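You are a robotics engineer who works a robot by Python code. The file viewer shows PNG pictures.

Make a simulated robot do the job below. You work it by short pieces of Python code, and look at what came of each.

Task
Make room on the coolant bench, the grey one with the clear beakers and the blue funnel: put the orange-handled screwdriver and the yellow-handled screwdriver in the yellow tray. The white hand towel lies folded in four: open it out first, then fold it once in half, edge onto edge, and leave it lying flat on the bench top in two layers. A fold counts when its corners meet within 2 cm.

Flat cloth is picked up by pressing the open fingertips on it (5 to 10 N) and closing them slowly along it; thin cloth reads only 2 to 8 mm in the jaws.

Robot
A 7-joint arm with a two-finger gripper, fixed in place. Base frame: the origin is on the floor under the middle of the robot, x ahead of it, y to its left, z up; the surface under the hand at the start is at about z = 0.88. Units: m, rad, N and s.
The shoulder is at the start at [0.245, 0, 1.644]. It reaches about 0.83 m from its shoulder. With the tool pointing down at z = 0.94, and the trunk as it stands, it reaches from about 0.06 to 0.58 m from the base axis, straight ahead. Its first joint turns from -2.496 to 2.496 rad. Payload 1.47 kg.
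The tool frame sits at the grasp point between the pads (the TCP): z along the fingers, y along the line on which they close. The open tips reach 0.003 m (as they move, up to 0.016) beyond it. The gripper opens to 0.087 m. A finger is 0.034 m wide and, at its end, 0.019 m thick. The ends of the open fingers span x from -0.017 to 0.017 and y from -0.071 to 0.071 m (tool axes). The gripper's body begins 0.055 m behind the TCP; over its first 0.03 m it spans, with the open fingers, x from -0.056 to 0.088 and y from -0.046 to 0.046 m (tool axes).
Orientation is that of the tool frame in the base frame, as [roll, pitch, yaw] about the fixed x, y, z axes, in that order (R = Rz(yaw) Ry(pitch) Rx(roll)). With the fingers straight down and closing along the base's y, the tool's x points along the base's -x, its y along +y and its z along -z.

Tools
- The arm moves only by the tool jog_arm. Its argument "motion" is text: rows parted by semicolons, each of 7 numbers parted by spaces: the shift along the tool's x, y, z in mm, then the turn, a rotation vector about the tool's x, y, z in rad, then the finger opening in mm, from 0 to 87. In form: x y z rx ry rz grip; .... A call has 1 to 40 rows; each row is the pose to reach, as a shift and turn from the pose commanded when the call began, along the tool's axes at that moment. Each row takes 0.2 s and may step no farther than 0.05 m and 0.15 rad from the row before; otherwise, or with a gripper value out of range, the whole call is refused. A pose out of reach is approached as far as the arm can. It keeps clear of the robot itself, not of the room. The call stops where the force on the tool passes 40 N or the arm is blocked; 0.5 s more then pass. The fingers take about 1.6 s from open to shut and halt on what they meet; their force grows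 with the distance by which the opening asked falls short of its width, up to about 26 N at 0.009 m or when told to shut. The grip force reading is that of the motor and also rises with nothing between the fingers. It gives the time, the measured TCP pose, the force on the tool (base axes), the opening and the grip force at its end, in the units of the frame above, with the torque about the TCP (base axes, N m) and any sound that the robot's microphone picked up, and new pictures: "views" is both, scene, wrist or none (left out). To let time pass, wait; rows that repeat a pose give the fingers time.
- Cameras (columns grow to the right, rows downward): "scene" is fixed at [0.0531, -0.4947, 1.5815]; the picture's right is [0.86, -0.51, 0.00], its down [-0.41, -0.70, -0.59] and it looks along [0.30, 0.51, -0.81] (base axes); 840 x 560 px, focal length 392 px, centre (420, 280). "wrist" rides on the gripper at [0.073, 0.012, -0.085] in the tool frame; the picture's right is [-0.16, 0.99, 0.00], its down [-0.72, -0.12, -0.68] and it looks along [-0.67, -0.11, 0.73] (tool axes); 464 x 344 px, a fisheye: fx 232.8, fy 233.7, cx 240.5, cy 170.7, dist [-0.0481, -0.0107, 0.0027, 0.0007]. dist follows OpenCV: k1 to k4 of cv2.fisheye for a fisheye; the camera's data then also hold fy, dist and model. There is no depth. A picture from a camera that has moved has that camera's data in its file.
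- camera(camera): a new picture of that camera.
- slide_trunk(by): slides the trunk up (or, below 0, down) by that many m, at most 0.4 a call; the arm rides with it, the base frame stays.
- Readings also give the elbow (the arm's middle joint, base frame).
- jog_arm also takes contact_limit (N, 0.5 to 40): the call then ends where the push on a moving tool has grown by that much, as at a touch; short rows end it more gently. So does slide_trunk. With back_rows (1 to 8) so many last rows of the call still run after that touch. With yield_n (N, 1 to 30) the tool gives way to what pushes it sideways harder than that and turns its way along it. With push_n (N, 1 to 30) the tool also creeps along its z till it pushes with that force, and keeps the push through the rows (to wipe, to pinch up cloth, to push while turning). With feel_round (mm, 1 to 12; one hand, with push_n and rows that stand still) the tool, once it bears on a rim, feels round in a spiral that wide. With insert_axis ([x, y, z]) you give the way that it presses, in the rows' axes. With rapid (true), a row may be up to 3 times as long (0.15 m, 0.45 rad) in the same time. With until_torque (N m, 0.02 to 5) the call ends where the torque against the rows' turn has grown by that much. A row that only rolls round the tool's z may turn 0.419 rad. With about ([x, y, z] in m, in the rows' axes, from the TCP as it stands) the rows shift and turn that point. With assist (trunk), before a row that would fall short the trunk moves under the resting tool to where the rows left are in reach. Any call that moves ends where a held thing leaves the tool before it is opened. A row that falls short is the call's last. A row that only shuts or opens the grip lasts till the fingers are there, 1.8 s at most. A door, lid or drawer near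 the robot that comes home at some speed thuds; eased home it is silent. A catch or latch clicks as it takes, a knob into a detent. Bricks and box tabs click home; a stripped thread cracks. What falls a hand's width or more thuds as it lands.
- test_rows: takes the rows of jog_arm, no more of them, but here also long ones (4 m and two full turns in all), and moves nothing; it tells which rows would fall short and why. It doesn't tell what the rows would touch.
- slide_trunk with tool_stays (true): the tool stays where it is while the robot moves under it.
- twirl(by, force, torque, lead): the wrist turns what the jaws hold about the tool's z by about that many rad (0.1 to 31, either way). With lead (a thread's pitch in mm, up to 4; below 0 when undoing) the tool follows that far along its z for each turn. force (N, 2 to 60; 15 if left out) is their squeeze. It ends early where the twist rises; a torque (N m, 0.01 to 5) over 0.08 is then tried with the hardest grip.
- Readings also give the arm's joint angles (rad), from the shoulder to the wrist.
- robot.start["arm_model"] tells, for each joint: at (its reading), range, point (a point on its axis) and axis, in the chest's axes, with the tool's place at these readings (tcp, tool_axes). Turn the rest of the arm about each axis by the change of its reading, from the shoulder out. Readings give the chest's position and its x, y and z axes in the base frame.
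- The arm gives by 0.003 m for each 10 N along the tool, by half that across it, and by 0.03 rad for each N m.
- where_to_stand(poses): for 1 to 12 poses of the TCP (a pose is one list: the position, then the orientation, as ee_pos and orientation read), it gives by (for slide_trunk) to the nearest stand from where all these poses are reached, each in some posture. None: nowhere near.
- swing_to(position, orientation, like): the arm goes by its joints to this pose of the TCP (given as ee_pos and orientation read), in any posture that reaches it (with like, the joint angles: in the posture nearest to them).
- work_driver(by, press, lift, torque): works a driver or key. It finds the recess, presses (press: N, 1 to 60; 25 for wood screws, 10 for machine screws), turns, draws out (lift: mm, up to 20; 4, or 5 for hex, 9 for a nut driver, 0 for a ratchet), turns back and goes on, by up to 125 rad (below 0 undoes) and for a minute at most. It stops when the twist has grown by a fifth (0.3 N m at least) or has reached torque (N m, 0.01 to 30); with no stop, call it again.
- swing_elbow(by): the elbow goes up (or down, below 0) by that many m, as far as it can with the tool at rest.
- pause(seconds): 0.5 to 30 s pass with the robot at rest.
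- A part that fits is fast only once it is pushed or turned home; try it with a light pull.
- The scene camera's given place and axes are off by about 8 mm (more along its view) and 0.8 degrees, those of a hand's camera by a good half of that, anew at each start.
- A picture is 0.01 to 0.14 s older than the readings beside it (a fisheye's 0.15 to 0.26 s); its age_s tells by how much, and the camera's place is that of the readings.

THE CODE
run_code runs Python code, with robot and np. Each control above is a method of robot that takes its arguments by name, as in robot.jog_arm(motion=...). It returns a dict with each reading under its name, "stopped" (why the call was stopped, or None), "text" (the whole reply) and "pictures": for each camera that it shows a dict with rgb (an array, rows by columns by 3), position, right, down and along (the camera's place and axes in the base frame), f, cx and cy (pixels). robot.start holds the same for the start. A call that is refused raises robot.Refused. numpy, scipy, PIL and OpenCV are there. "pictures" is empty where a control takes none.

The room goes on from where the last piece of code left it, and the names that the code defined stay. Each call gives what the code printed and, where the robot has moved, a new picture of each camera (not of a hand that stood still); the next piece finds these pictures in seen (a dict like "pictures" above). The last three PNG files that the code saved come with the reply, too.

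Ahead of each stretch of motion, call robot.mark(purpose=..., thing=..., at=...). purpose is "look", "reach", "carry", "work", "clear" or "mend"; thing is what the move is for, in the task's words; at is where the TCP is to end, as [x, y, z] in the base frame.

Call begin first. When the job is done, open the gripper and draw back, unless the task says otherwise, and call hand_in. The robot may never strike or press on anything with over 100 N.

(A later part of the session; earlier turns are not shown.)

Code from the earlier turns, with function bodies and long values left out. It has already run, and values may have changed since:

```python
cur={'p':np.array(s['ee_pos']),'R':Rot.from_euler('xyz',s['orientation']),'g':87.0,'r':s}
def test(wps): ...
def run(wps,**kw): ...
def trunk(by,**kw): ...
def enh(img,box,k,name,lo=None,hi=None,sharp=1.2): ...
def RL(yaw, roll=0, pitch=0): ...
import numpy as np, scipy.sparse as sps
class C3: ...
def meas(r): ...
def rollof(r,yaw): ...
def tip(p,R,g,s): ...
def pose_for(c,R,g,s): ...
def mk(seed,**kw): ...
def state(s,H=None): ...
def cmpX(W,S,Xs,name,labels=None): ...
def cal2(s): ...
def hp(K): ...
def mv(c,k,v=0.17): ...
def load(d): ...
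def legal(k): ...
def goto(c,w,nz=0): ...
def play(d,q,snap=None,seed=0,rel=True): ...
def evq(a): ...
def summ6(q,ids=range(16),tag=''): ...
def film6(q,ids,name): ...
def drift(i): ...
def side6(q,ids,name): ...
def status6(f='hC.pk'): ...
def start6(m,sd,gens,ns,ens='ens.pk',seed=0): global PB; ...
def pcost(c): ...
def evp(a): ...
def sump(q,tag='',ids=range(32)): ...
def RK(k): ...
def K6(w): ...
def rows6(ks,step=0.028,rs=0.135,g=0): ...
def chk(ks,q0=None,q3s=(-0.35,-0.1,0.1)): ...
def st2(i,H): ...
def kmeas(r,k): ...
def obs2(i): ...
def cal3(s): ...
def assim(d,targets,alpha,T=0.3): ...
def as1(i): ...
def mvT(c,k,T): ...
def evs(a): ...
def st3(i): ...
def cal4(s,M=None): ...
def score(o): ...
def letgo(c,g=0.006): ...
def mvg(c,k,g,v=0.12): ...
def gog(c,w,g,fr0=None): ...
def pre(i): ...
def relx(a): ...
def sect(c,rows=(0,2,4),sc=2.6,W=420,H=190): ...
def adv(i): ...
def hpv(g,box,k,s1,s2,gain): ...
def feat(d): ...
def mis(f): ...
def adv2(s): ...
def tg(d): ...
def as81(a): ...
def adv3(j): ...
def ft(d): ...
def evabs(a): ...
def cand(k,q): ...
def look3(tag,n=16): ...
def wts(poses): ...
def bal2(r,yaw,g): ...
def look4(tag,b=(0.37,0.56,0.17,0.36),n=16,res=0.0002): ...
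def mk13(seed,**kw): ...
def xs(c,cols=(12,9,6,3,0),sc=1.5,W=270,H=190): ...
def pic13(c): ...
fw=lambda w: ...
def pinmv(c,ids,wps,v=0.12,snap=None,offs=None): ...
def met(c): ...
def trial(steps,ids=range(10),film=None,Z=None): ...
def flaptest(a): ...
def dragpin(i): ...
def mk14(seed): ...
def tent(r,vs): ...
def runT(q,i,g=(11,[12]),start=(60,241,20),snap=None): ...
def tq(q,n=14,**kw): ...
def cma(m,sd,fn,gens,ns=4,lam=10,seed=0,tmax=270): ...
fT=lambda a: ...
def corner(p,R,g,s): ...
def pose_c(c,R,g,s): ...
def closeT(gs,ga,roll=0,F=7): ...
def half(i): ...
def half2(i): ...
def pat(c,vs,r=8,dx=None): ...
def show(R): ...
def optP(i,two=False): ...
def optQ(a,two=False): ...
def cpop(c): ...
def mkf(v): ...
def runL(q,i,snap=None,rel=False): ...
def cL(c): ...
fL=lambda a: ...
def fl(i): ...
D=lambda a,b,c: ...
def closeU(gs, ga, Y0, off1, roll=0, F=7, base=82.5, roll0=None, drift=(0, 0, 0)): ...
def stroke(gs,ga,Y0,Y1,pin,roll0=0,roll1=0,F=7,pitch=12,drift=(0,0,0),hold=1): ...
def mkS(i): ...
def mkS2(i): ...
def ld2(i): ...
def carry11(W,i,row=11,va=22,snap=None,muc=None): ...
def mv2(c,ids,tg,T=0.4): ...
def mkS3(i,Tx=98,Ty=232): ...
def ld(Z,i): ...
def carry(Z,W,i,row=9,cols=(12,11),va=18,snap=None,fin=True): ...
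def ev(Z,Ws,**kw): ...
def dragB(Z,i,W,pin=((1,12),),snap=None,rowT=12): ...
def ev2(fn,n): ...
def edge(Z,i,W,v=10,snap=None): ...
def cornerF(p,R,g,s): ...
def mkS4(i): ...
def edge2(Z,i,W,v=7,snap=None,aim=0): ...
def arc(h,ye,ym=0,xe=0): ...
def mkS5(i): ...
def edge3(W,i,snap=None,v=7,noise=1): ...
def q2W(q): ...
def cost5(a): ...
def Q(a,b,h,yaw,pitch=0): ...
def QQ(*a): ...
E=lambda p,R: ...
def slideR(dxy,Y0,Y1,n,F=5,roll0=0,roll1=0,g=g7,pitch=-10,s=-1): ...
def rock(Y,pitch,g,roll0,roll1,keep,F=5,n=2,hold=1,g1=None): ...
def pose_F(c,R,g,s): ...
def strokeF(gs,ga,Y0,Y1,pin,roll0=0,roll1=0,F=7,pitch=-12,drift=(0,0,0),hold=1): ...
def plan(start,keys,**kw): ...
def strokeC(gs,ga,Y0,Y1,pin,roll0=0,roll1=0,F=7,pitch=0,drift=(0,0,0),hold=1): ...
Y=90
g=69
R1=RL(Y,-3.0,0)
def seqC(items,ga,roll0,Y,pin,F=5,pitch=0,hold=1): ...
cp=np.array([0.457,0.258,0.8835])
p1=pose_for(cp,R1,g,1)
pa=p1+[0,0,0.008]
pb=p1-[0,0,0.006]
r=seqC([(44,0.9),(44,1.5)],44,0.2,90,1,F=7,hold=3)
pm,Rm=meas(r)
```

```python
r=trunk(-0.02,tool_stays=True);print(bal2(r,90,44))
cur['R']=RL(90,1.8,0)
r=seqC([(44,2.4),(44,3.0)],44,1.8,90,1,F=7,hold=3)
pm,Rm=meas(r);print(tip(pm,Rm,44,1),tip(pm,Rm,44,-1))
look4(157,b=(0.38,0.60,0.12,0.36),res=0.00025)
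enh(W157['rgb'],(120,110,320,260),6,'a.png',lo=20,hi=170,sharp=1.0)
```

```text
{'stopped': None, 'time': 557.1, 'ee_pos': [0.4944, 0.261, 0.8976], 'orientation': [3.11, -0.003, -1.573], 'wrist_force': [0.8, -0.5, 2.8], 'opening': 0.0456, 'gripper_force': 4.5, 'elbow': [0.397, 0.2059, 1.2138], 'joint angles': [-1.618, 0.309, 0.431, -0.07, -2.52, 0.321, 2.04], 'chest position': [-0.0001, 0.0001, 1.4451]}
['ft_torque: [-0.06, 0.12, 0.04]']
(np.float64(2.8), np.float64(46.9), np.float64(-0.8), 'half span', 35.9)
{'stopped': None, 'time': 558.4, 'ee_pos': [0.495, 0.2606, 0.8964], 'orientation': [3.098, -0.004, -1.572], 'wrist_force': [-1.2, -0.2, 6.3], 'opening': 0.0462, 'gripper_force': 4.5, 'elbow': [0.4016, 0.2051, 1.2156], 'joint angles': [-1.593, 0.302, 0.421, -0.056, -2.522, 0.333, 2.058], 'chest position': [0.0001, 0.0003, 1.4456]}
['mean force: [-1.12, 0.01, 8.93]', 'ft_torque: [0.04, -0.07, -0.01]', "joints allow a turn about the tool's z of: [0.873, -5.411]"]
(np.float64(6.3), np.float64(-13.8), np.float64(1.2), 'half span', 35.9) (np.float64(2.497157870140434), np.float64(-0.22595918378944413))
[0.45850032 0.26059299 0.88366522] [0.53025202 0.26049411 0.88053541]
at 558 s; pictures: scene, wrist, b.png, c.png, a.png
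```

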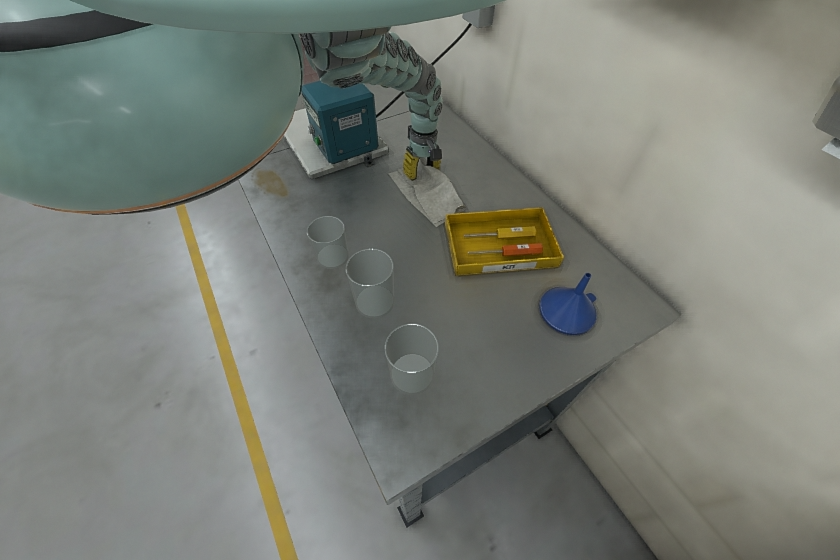

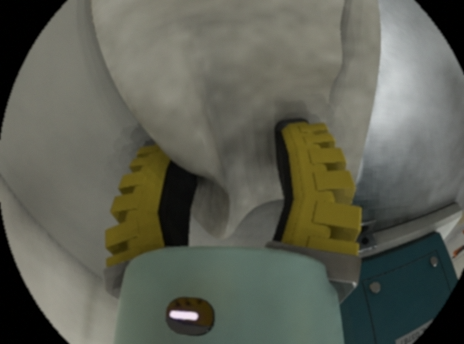

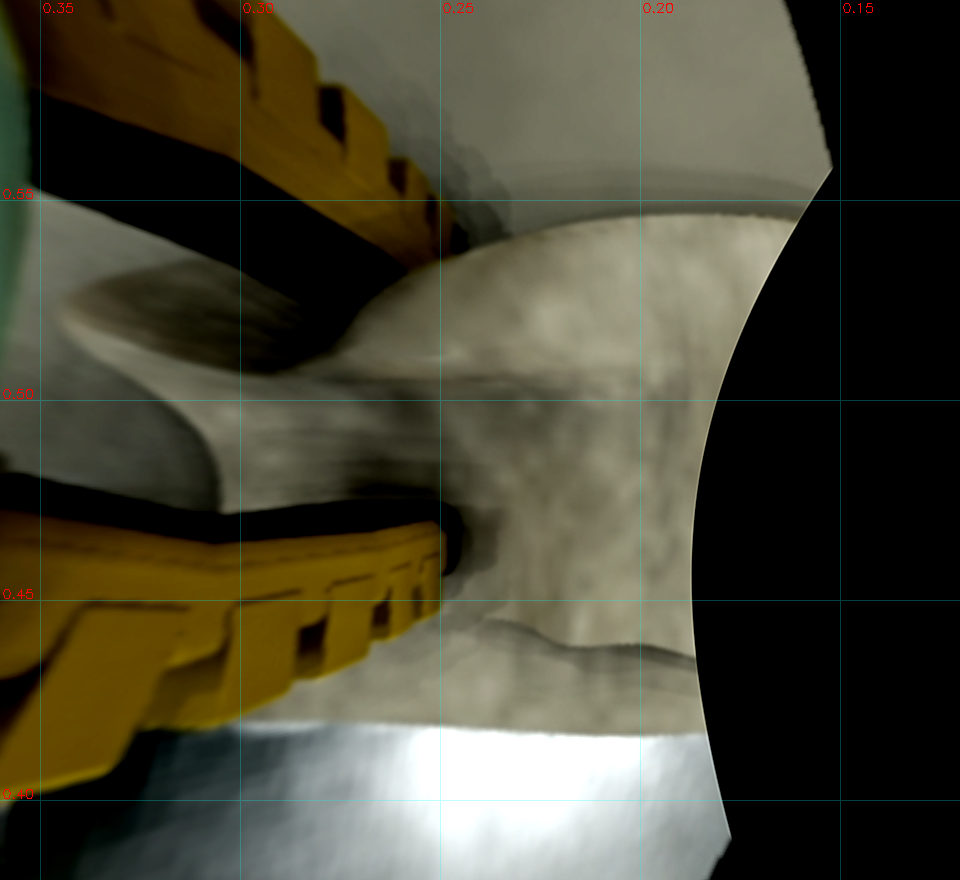

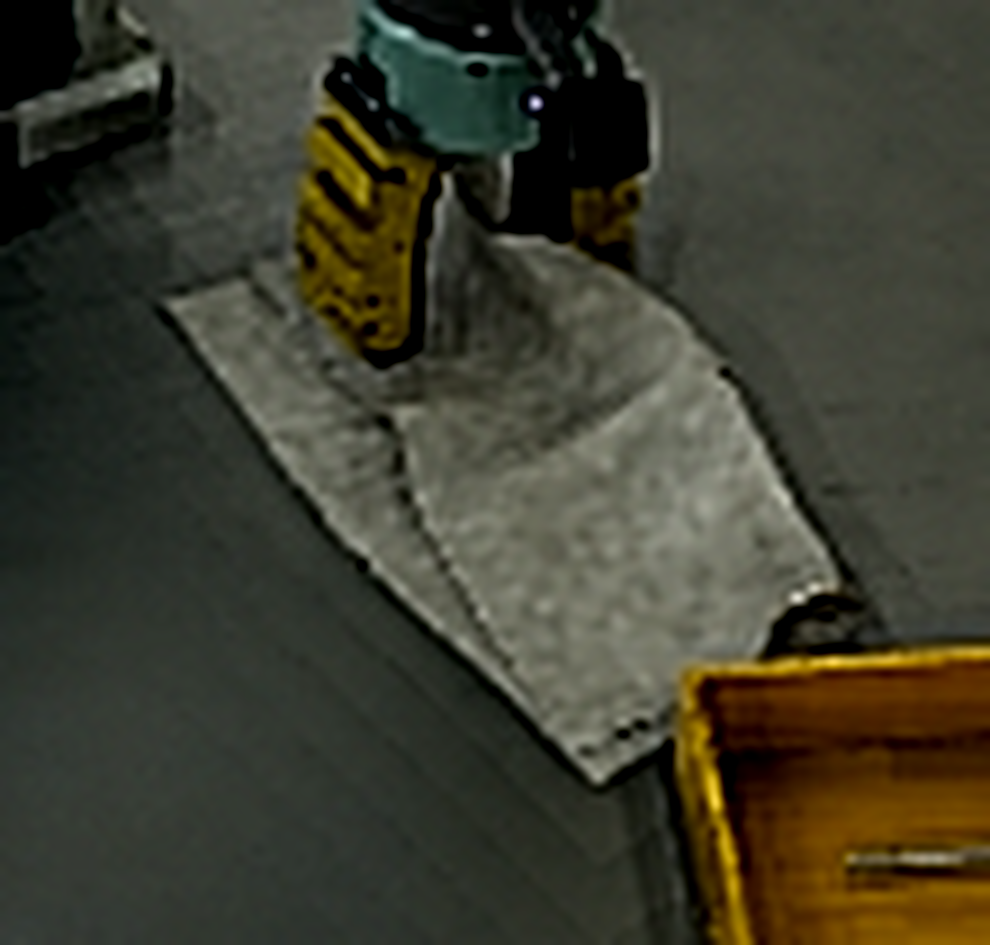

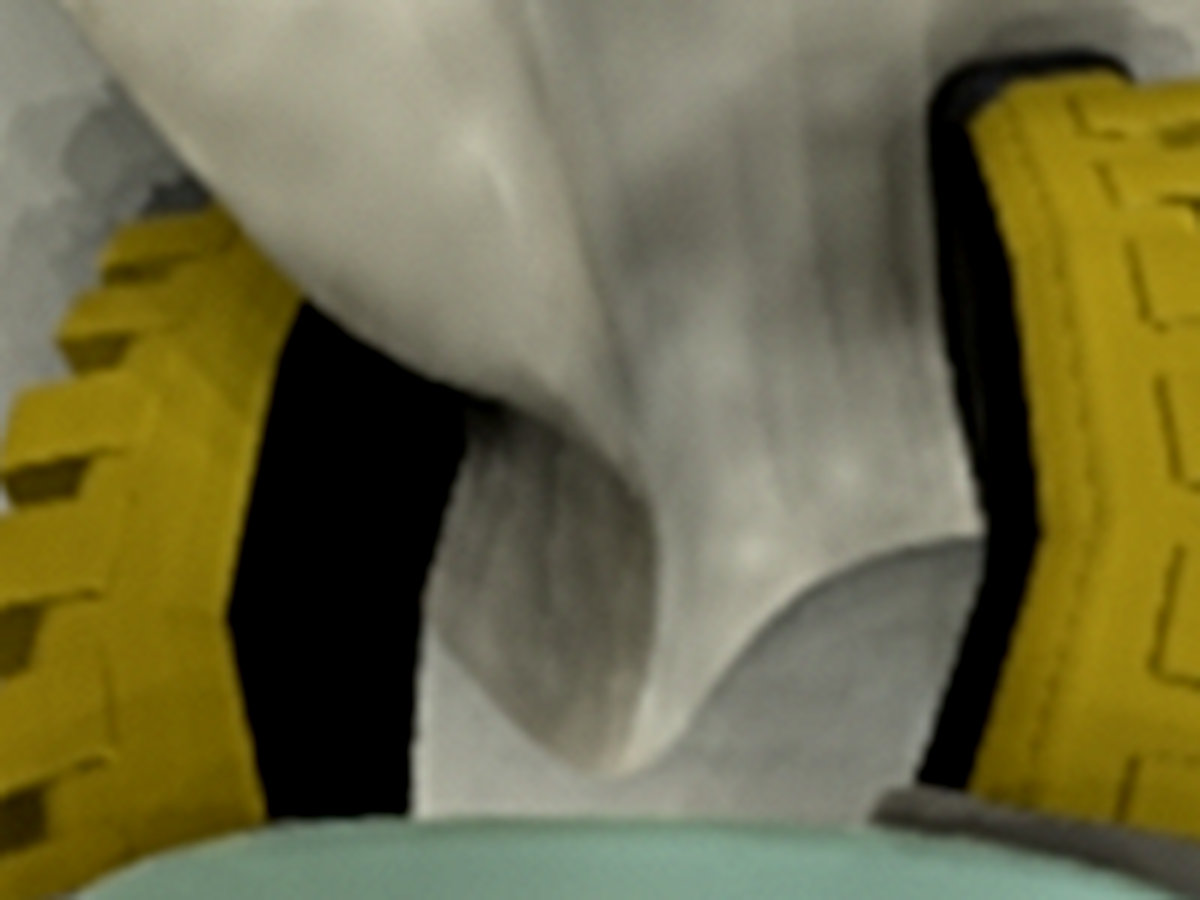

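```python
cur['R']=RL(90,2.7,0)
r=seqC([(47,2.7),(50,2.7),(53,2.6),(56,2.5)],44,2.7,90,-1,F=7,hold=1)
pm,Rm=meas(r);print(tip(pm,Rm,56,1),tip(pm,Rm,56,-1))
look4(158,b=(0.38,0.60,0.12,0.36),res=0.00025)
enh(W158['rgb'],(120,110,320,260),6,'a.png',lo=20,hi=170,sharp=1.0)
```

```text
{'stopped': None, 'time': 560.1, 'ee_pos': [0.4894, 0.2599, 0.8958], 'orientation': [3.102, 0.002, -1.575], 'wrist_force': [-2.5, -1.5, 9.4], 'opening': 0.0572, 'gripper_force': 3.2, 'elbow': [0.3943, 0.2087, 1.219], 'joint angles': [-1.627, 0.312, 0.433, -0.079, -2.512, 0.314, 2.026], 'chest position': [0.0006, -0.0004, 1.4451]}
['ft_torque: [0.0, -0.16, -0.01]', "joints allow a turn about the tool's z of: [1.047, -5.411]"]
(np.float64(9.4), np.float64(-20.2), np.float64(2.5), 'half span', 42.1) (np.float64(2.267397959707692), np.float64(0.12403414667897897))
[0.44686334 0.26009972 0.88534615] [0.53097665 0.2597528  0.88201411]
at 560 s; pictures: scene, wrist, b.png, c.png, a.png
```

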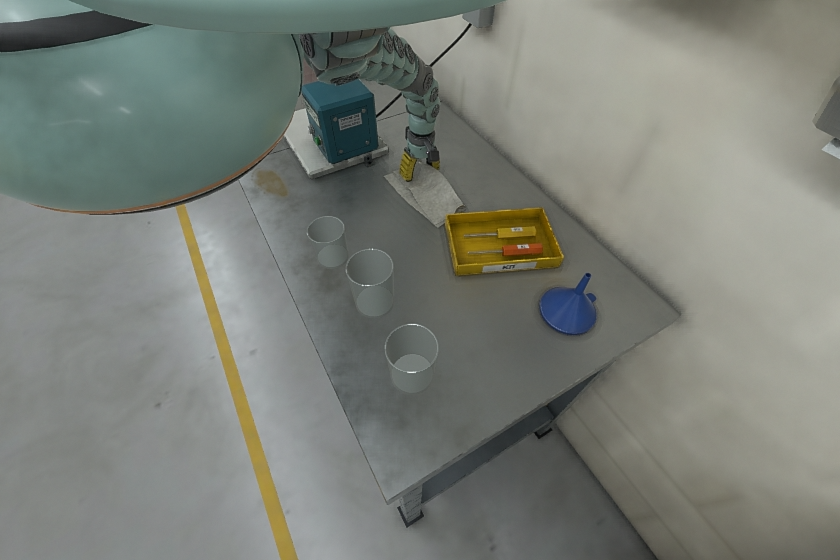

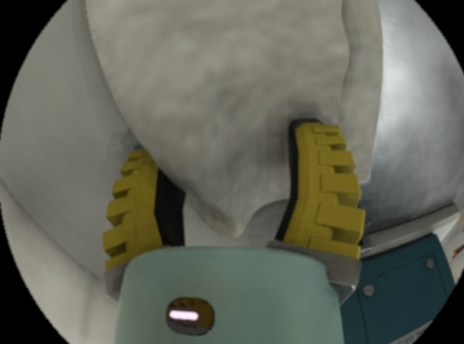

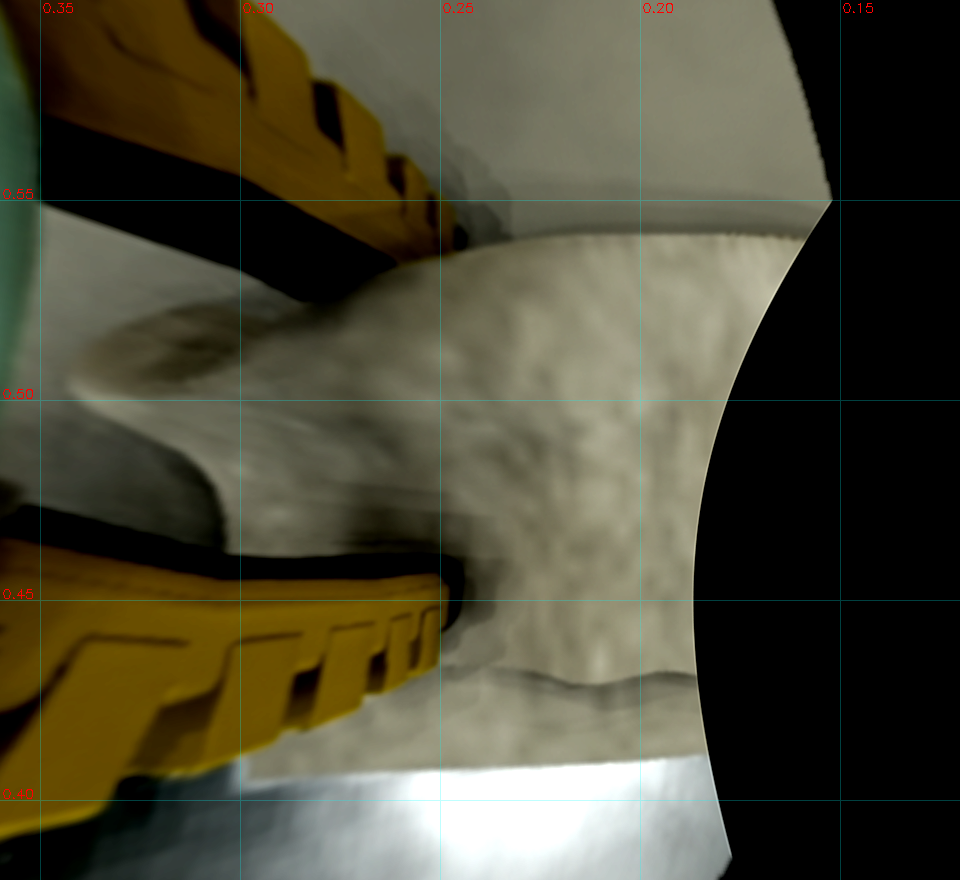

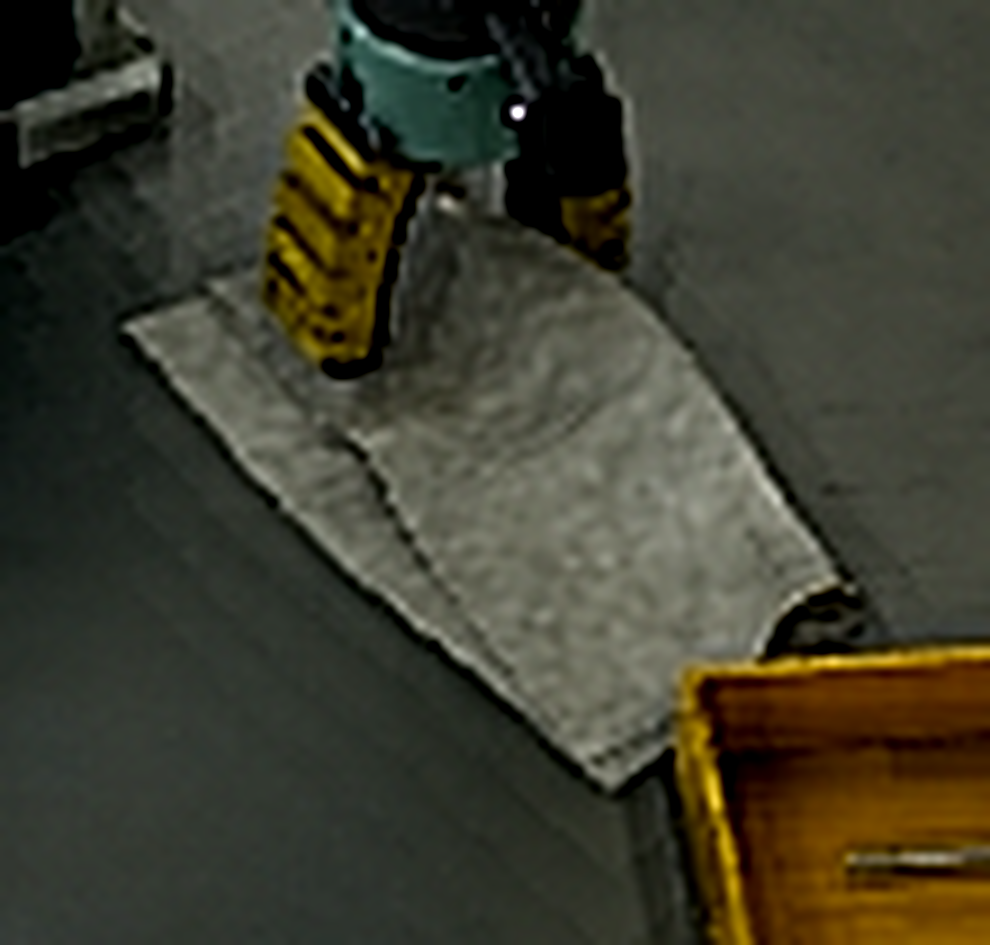

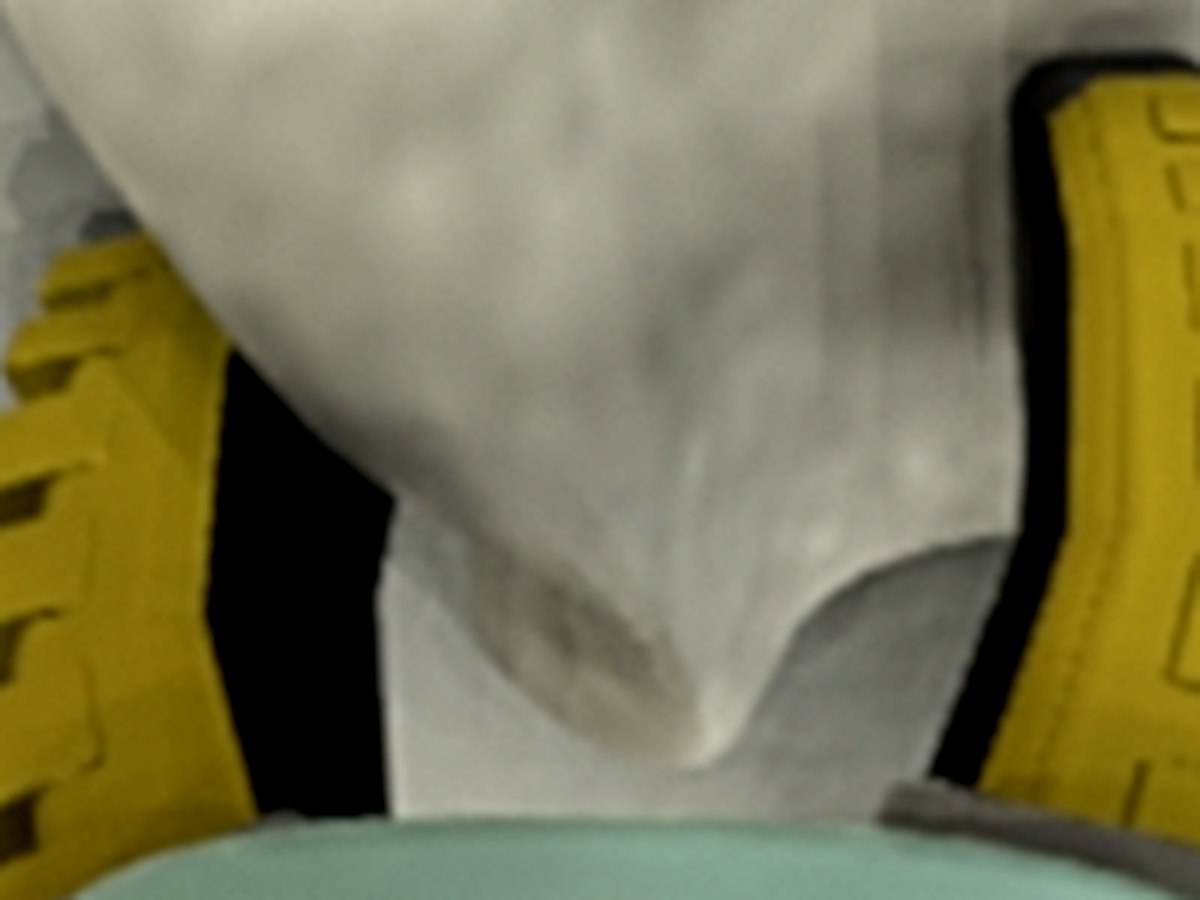

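```python
Y=90;g=42;R1=RL(Y,0.8,0);cp=np.array([0.443,0.284,0.8835]);p1=pose_for(cp,R1,g,1);print(p1,tip(p1,R1,g,-1))
robot.mark(purpose='work',thing='white hand towel',at=[float(v) for v in p1])
p0=cur['p'].copy();Rr=cur['R']
wl=[(p0+[-0.002,0,0.004],Rr,60),(p0+[-0.003,0,0.014],Rr,60)]
ph=p1+[0,0,0.030]
w=wl+plan(wl[-1],[(p0+[-0.005,0.008,0.030],R1,56),(ph,R1,g)],step=0.012)
t=test(w+[(p1-[0,0,0.003],R1,g),(pose_for(cp+[-0.028,0,-0.003],R1,69,1),R1,69)]);print(len(w),t)
if t.startswith('every'):
    r=run(w)
    look4(159,b=(0.38,0.60,0.12,0.36),res=0.00025)
```

```text
[0.47808051 0.284      0.89761618] [0.5127532 0.284     0.882526 ]
6 every row is in reach
{'stopped': None, 'time': 561.7, 'ee_pos': [0.4769, 0.2841, 0.9259], 'orientation': [3.127, -0.007, -1.571], 'wrist_force': [-0.5, 0.3, 0.4], 'opening': 0.0437, 'gripper_force': 3.9, 'elbow': [0.3756, 0.2243, 1.2381], 'joint angles': [-1.841, 0.332, 0.522, -0.089, -2.543, 0.335, 2.089], 'chest position': [0.0006, 0.0011, 1.4426]}
['ft_torque: [-0.04, -0.01, 0.03]', "joints allow a turn about the tool's z of: [0.873, -5.585]"]
at 562 s; pictures: scene, wrist, a.png, b.png, c.png
```

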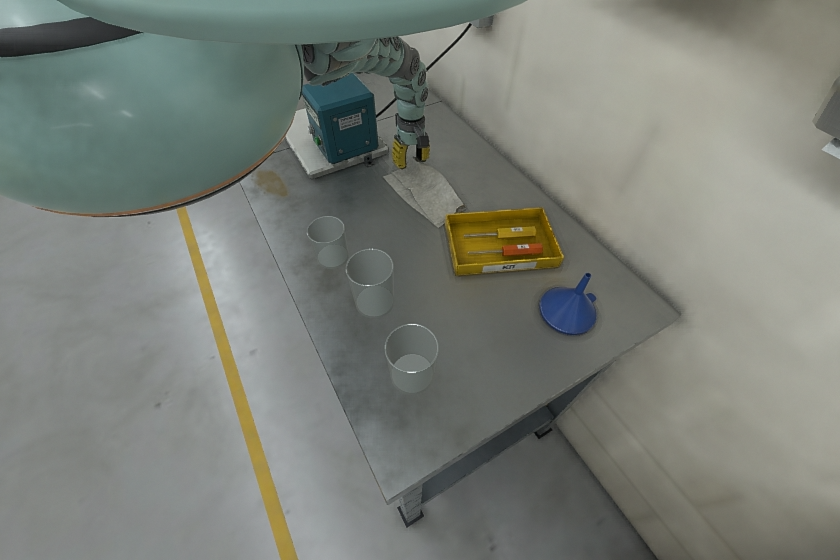

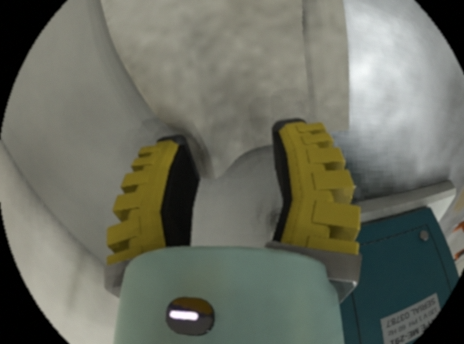

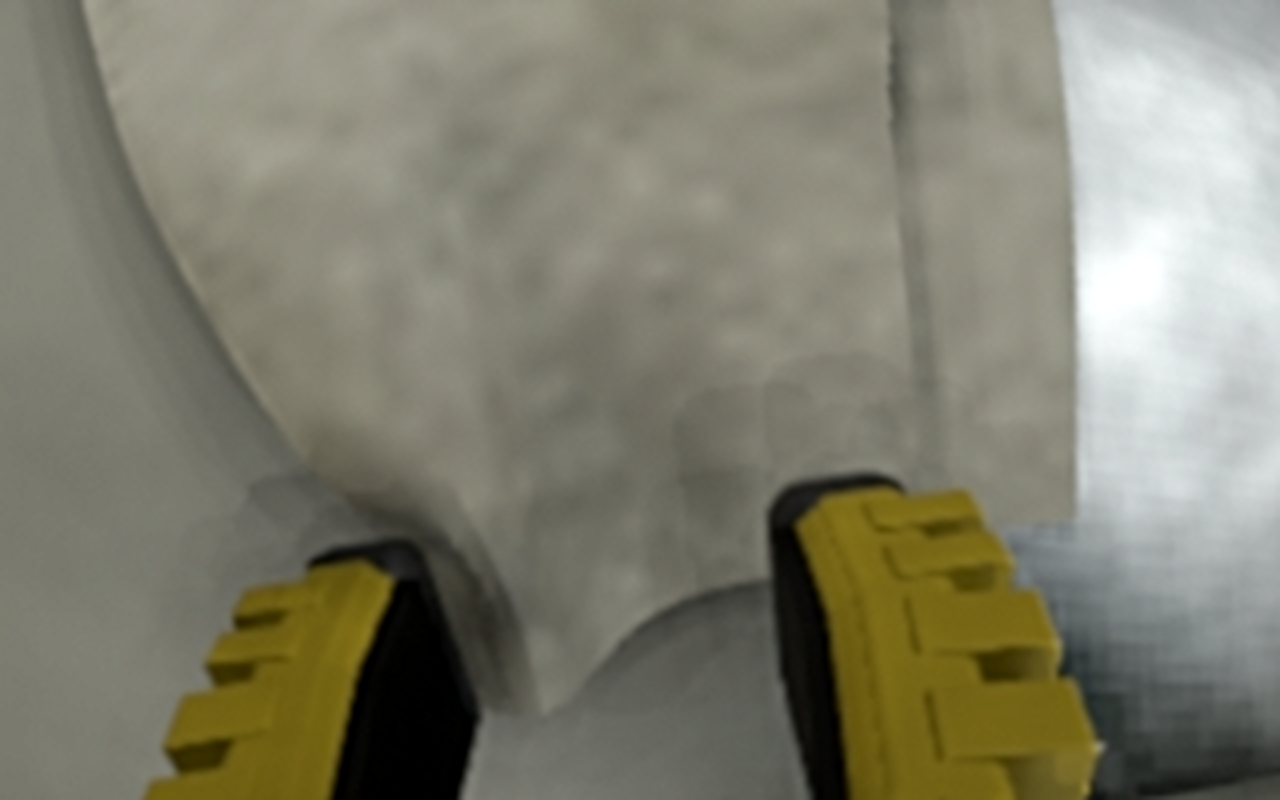

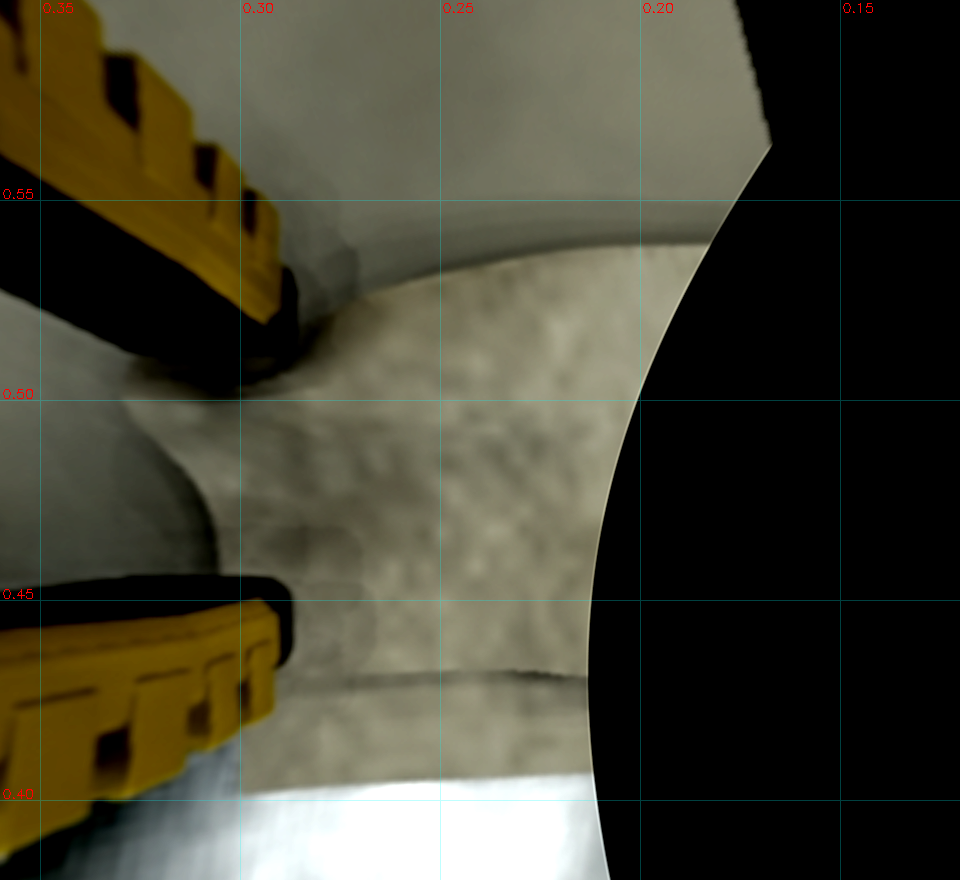

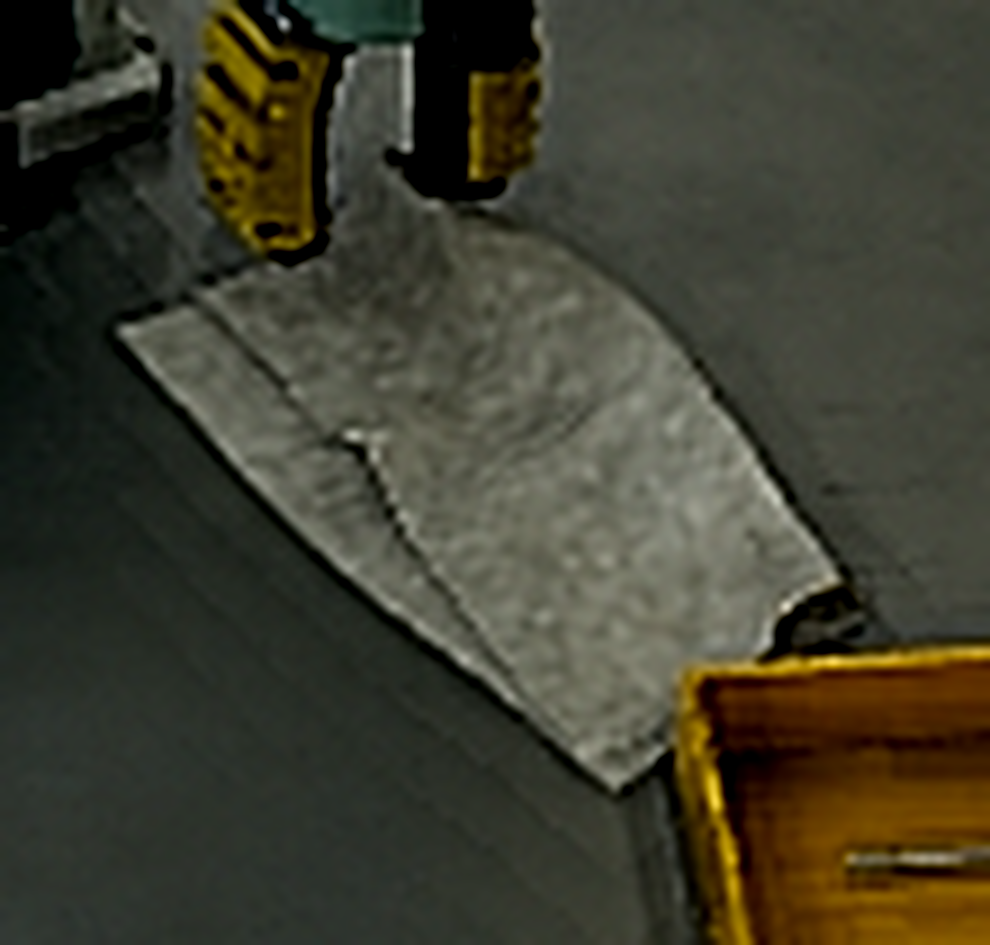

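```python
g=36;R1=RL(90,1.0,0);cr=np.array([0.5075,0.284,0.8835]);p1=pose_for(cr,R1,g,-1);print(p1,tip(p1,R1,g,1))
pa=p1+[0,0,0.008];pb=p1-[0,0,0.006]
r=run([(p1+[0.002,0,0.020],R1,39),(p1+[0.001,0,0.013],R1,g),(pa,R1,g)])
r=run([(pa*(1-f)+pb*f,R1,g) for f in (0.25,0.5,0.75,1)],contact_limit=5)
print(r['ee_pos'],bal2(r,90,g),rollof(r,90));pm,Rm=meas(r);print(tip(pm,Rm,g,1),tip(pm,Rm,g,-1))
look4(160,b=(0.38,0.60,0.14,0.38),res=0.00025)
enh(W160['rgb'],(120,90,320,240),6,'a.png',lo=20,hi=170,sharp=1.0)
```

```text
[0.4759828  0.284      0.89940587] [0.44392968 0.284      0.88460962]
{'stopped': None, 'time': 563.5, 'ee_pos': [0.4754, 0.2847, 0.9047], 'orientation': [3.117, -0.001, -1.572], 'wrist_force': [0.5, 0.6, 1.2], 'opening': 0.0409, 'gripper_force': 4.3, 'elbow': [0.3732, 0.2107, 1.2149], 'joint angles': [-1.801, 0.281, 0.476, -0.045, -2.445, 0.351, 2.161], 'chest position': [0.0006, 0.0011, 1.4429]}
['ft_torque: [-0.03, -0.04, 0.01]', "joints allow a turn about the tool's z of: [0.873, -5.411]"]
{'stopped': "stopped in row 4: the force on the tool changed by as much as was asked; the commanded pose now lies on the row's line, as far along as the tool got", 'time': 564.8, 'ee_pos': [0.4746, 0.2827, 0.8986], 'orientation': [3.117, -0.003, -1.572], 'wrist_force': [-0.5, -0.5, 2.2], 'opening': 0.0382, 'gripper_force': 3.8, 'elbow': [0.378, 0.2118, 1.2122], 'joint angles': [-1.766, 0.272, 0.456, -0.031, -2.449, 0.353, 2.185], 'chest position': [0.0007, 0.0012, 1.4429]}
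['ft_torque: [0.0, -0.05, 0.02]', "joints allow a turn about the tool's z of: [0.873, -5.411]", "stopped in row 4: the force on the tool changed by as much as was asked; the commanded pose now lies on the row's line, as far along as the tool got"]
[0.4746, 0.2827, 0.8986] (np.float64(2.2), np.float64(-26.2), np.float64(0.5), 'half span', 31.8) (np.float64(1.4091190421979232), np.float64(-0.17013910962112777))
[0.44244204 0.28269501 0.88403303] [0.50600276 0.28261381 0.88246959]
at 565 s; pictures: scene, wrist, b.png, c.png, a.png
```

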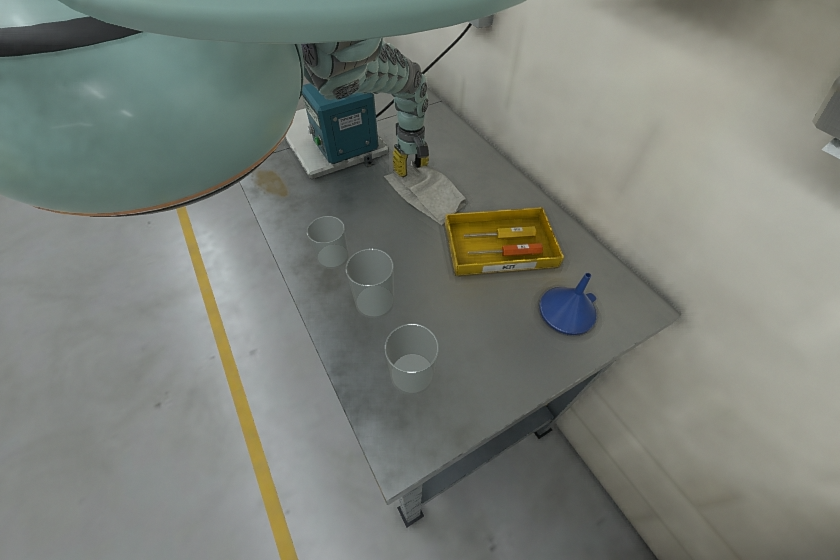

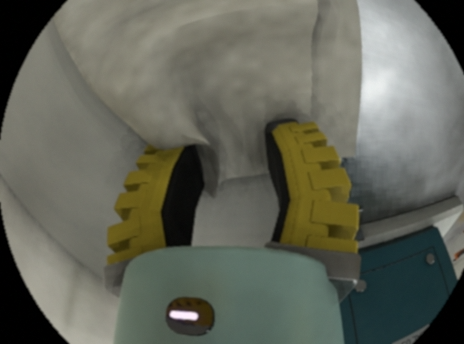

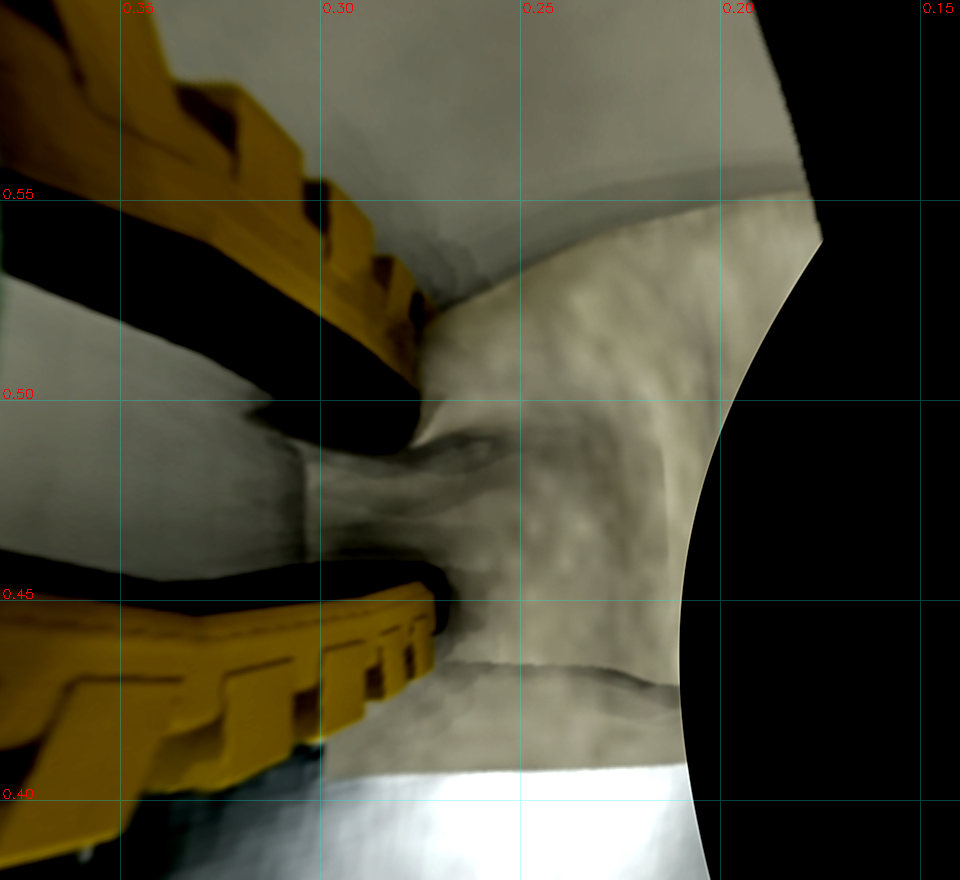

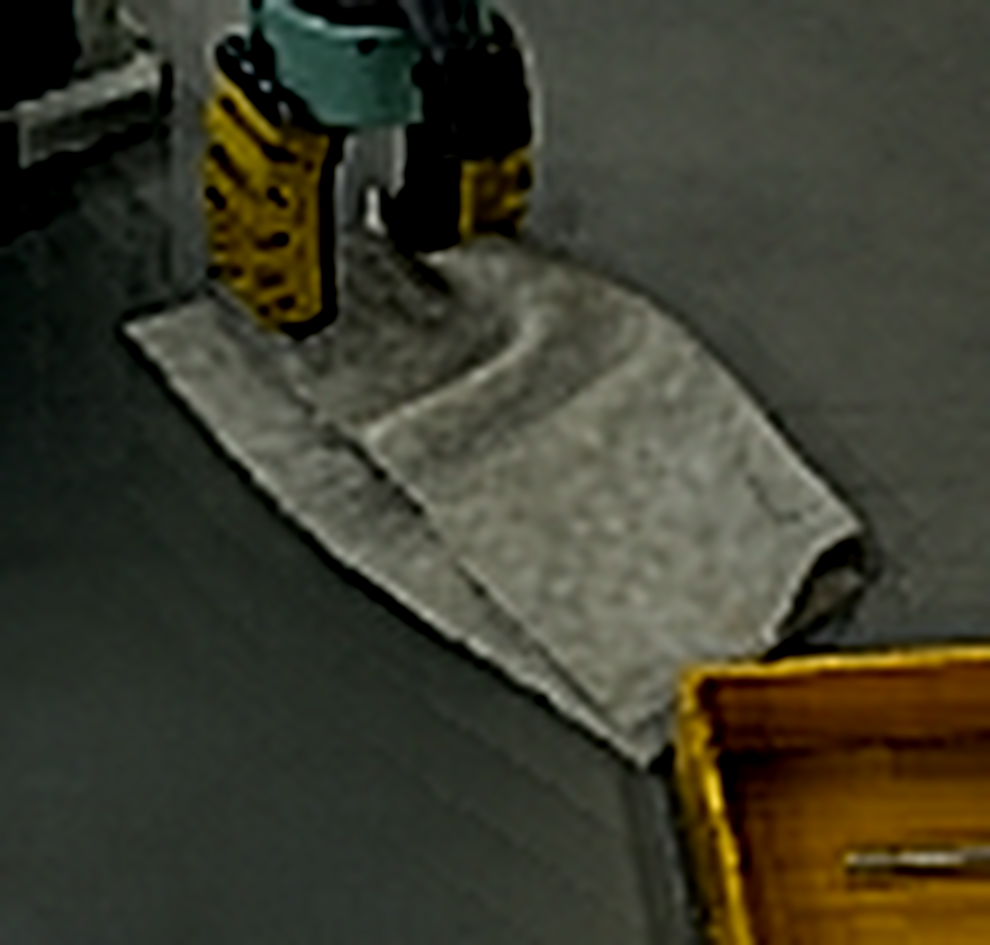

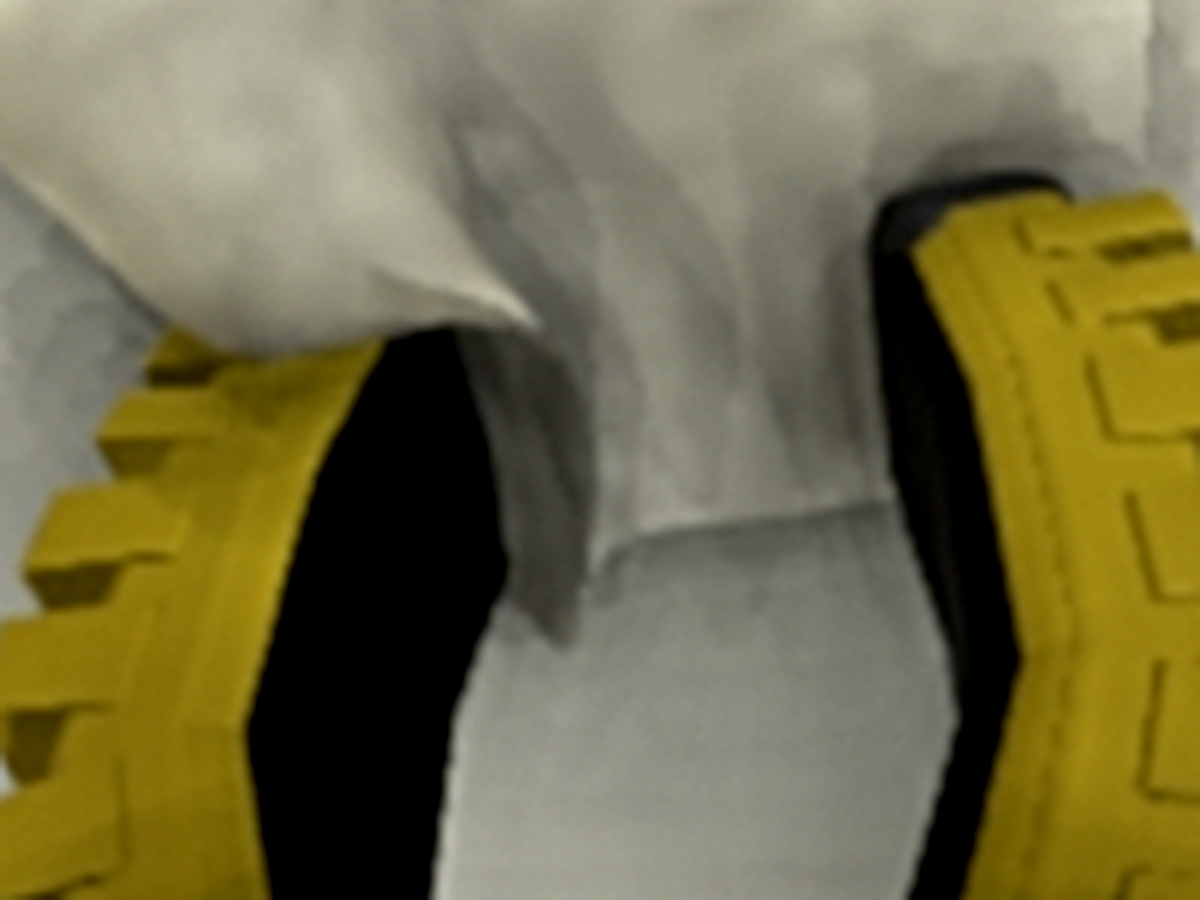

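```python
cur['R']=RL(90,1.0,0)
r=seqC([(36,0.9),(36,0.9),(39,0.9),(42,0.9),(45,0.9),(48,0.9),(51,0.9)],36,1.0,90,-1,F=7.5,hold=1)
pm,Rm=meas(r);print(tip(pm,Rm,51,1),tip(pm,Rm,51,-1))
look4(161,b=(0.38,0.60,0.14,0.38),res=0.00025)
enh(W161['rgb'],(120,90,320,240),6,'a.png',lo=20,hi=170,sharp=1.0)
```

```text
{'stopped': None, 'time': 567.1, 'ee_pos': [0.4687, 0.2848, 0.8976], 'orientation': [3.125, -0.001, -1.57], 'wrist_force': [-1.0, 0.5, 8.0], 'opening': 0.0552, 'gripper_force': 3.6, 'elbow': [0.3686, 0.2143, 1.211], 'joint angles': [-1.808, 0.281, 0.464, -0.052, -2.445, 0.335, 2.168], 'chest position': [0.0009, 0.0013, 1.4429]}
['ft_torque: [0.01, -0.23, -0.01]', "joints allow a turn about the tool's z of: [0.873, -5.411]"]
(np.float64(8.0), np.float64(-30.4), np.float64(1.0), 'half span', 39.5) (np.float64(0.9505994775867791), np.float64(-0.05804488907865018))
[0.4289726  0.28475589 0.88512704] [0.5079917  0.2848175  0.88381579]
at 567 s; pictures: scene, wrist, b.png, c.png, a.png
```

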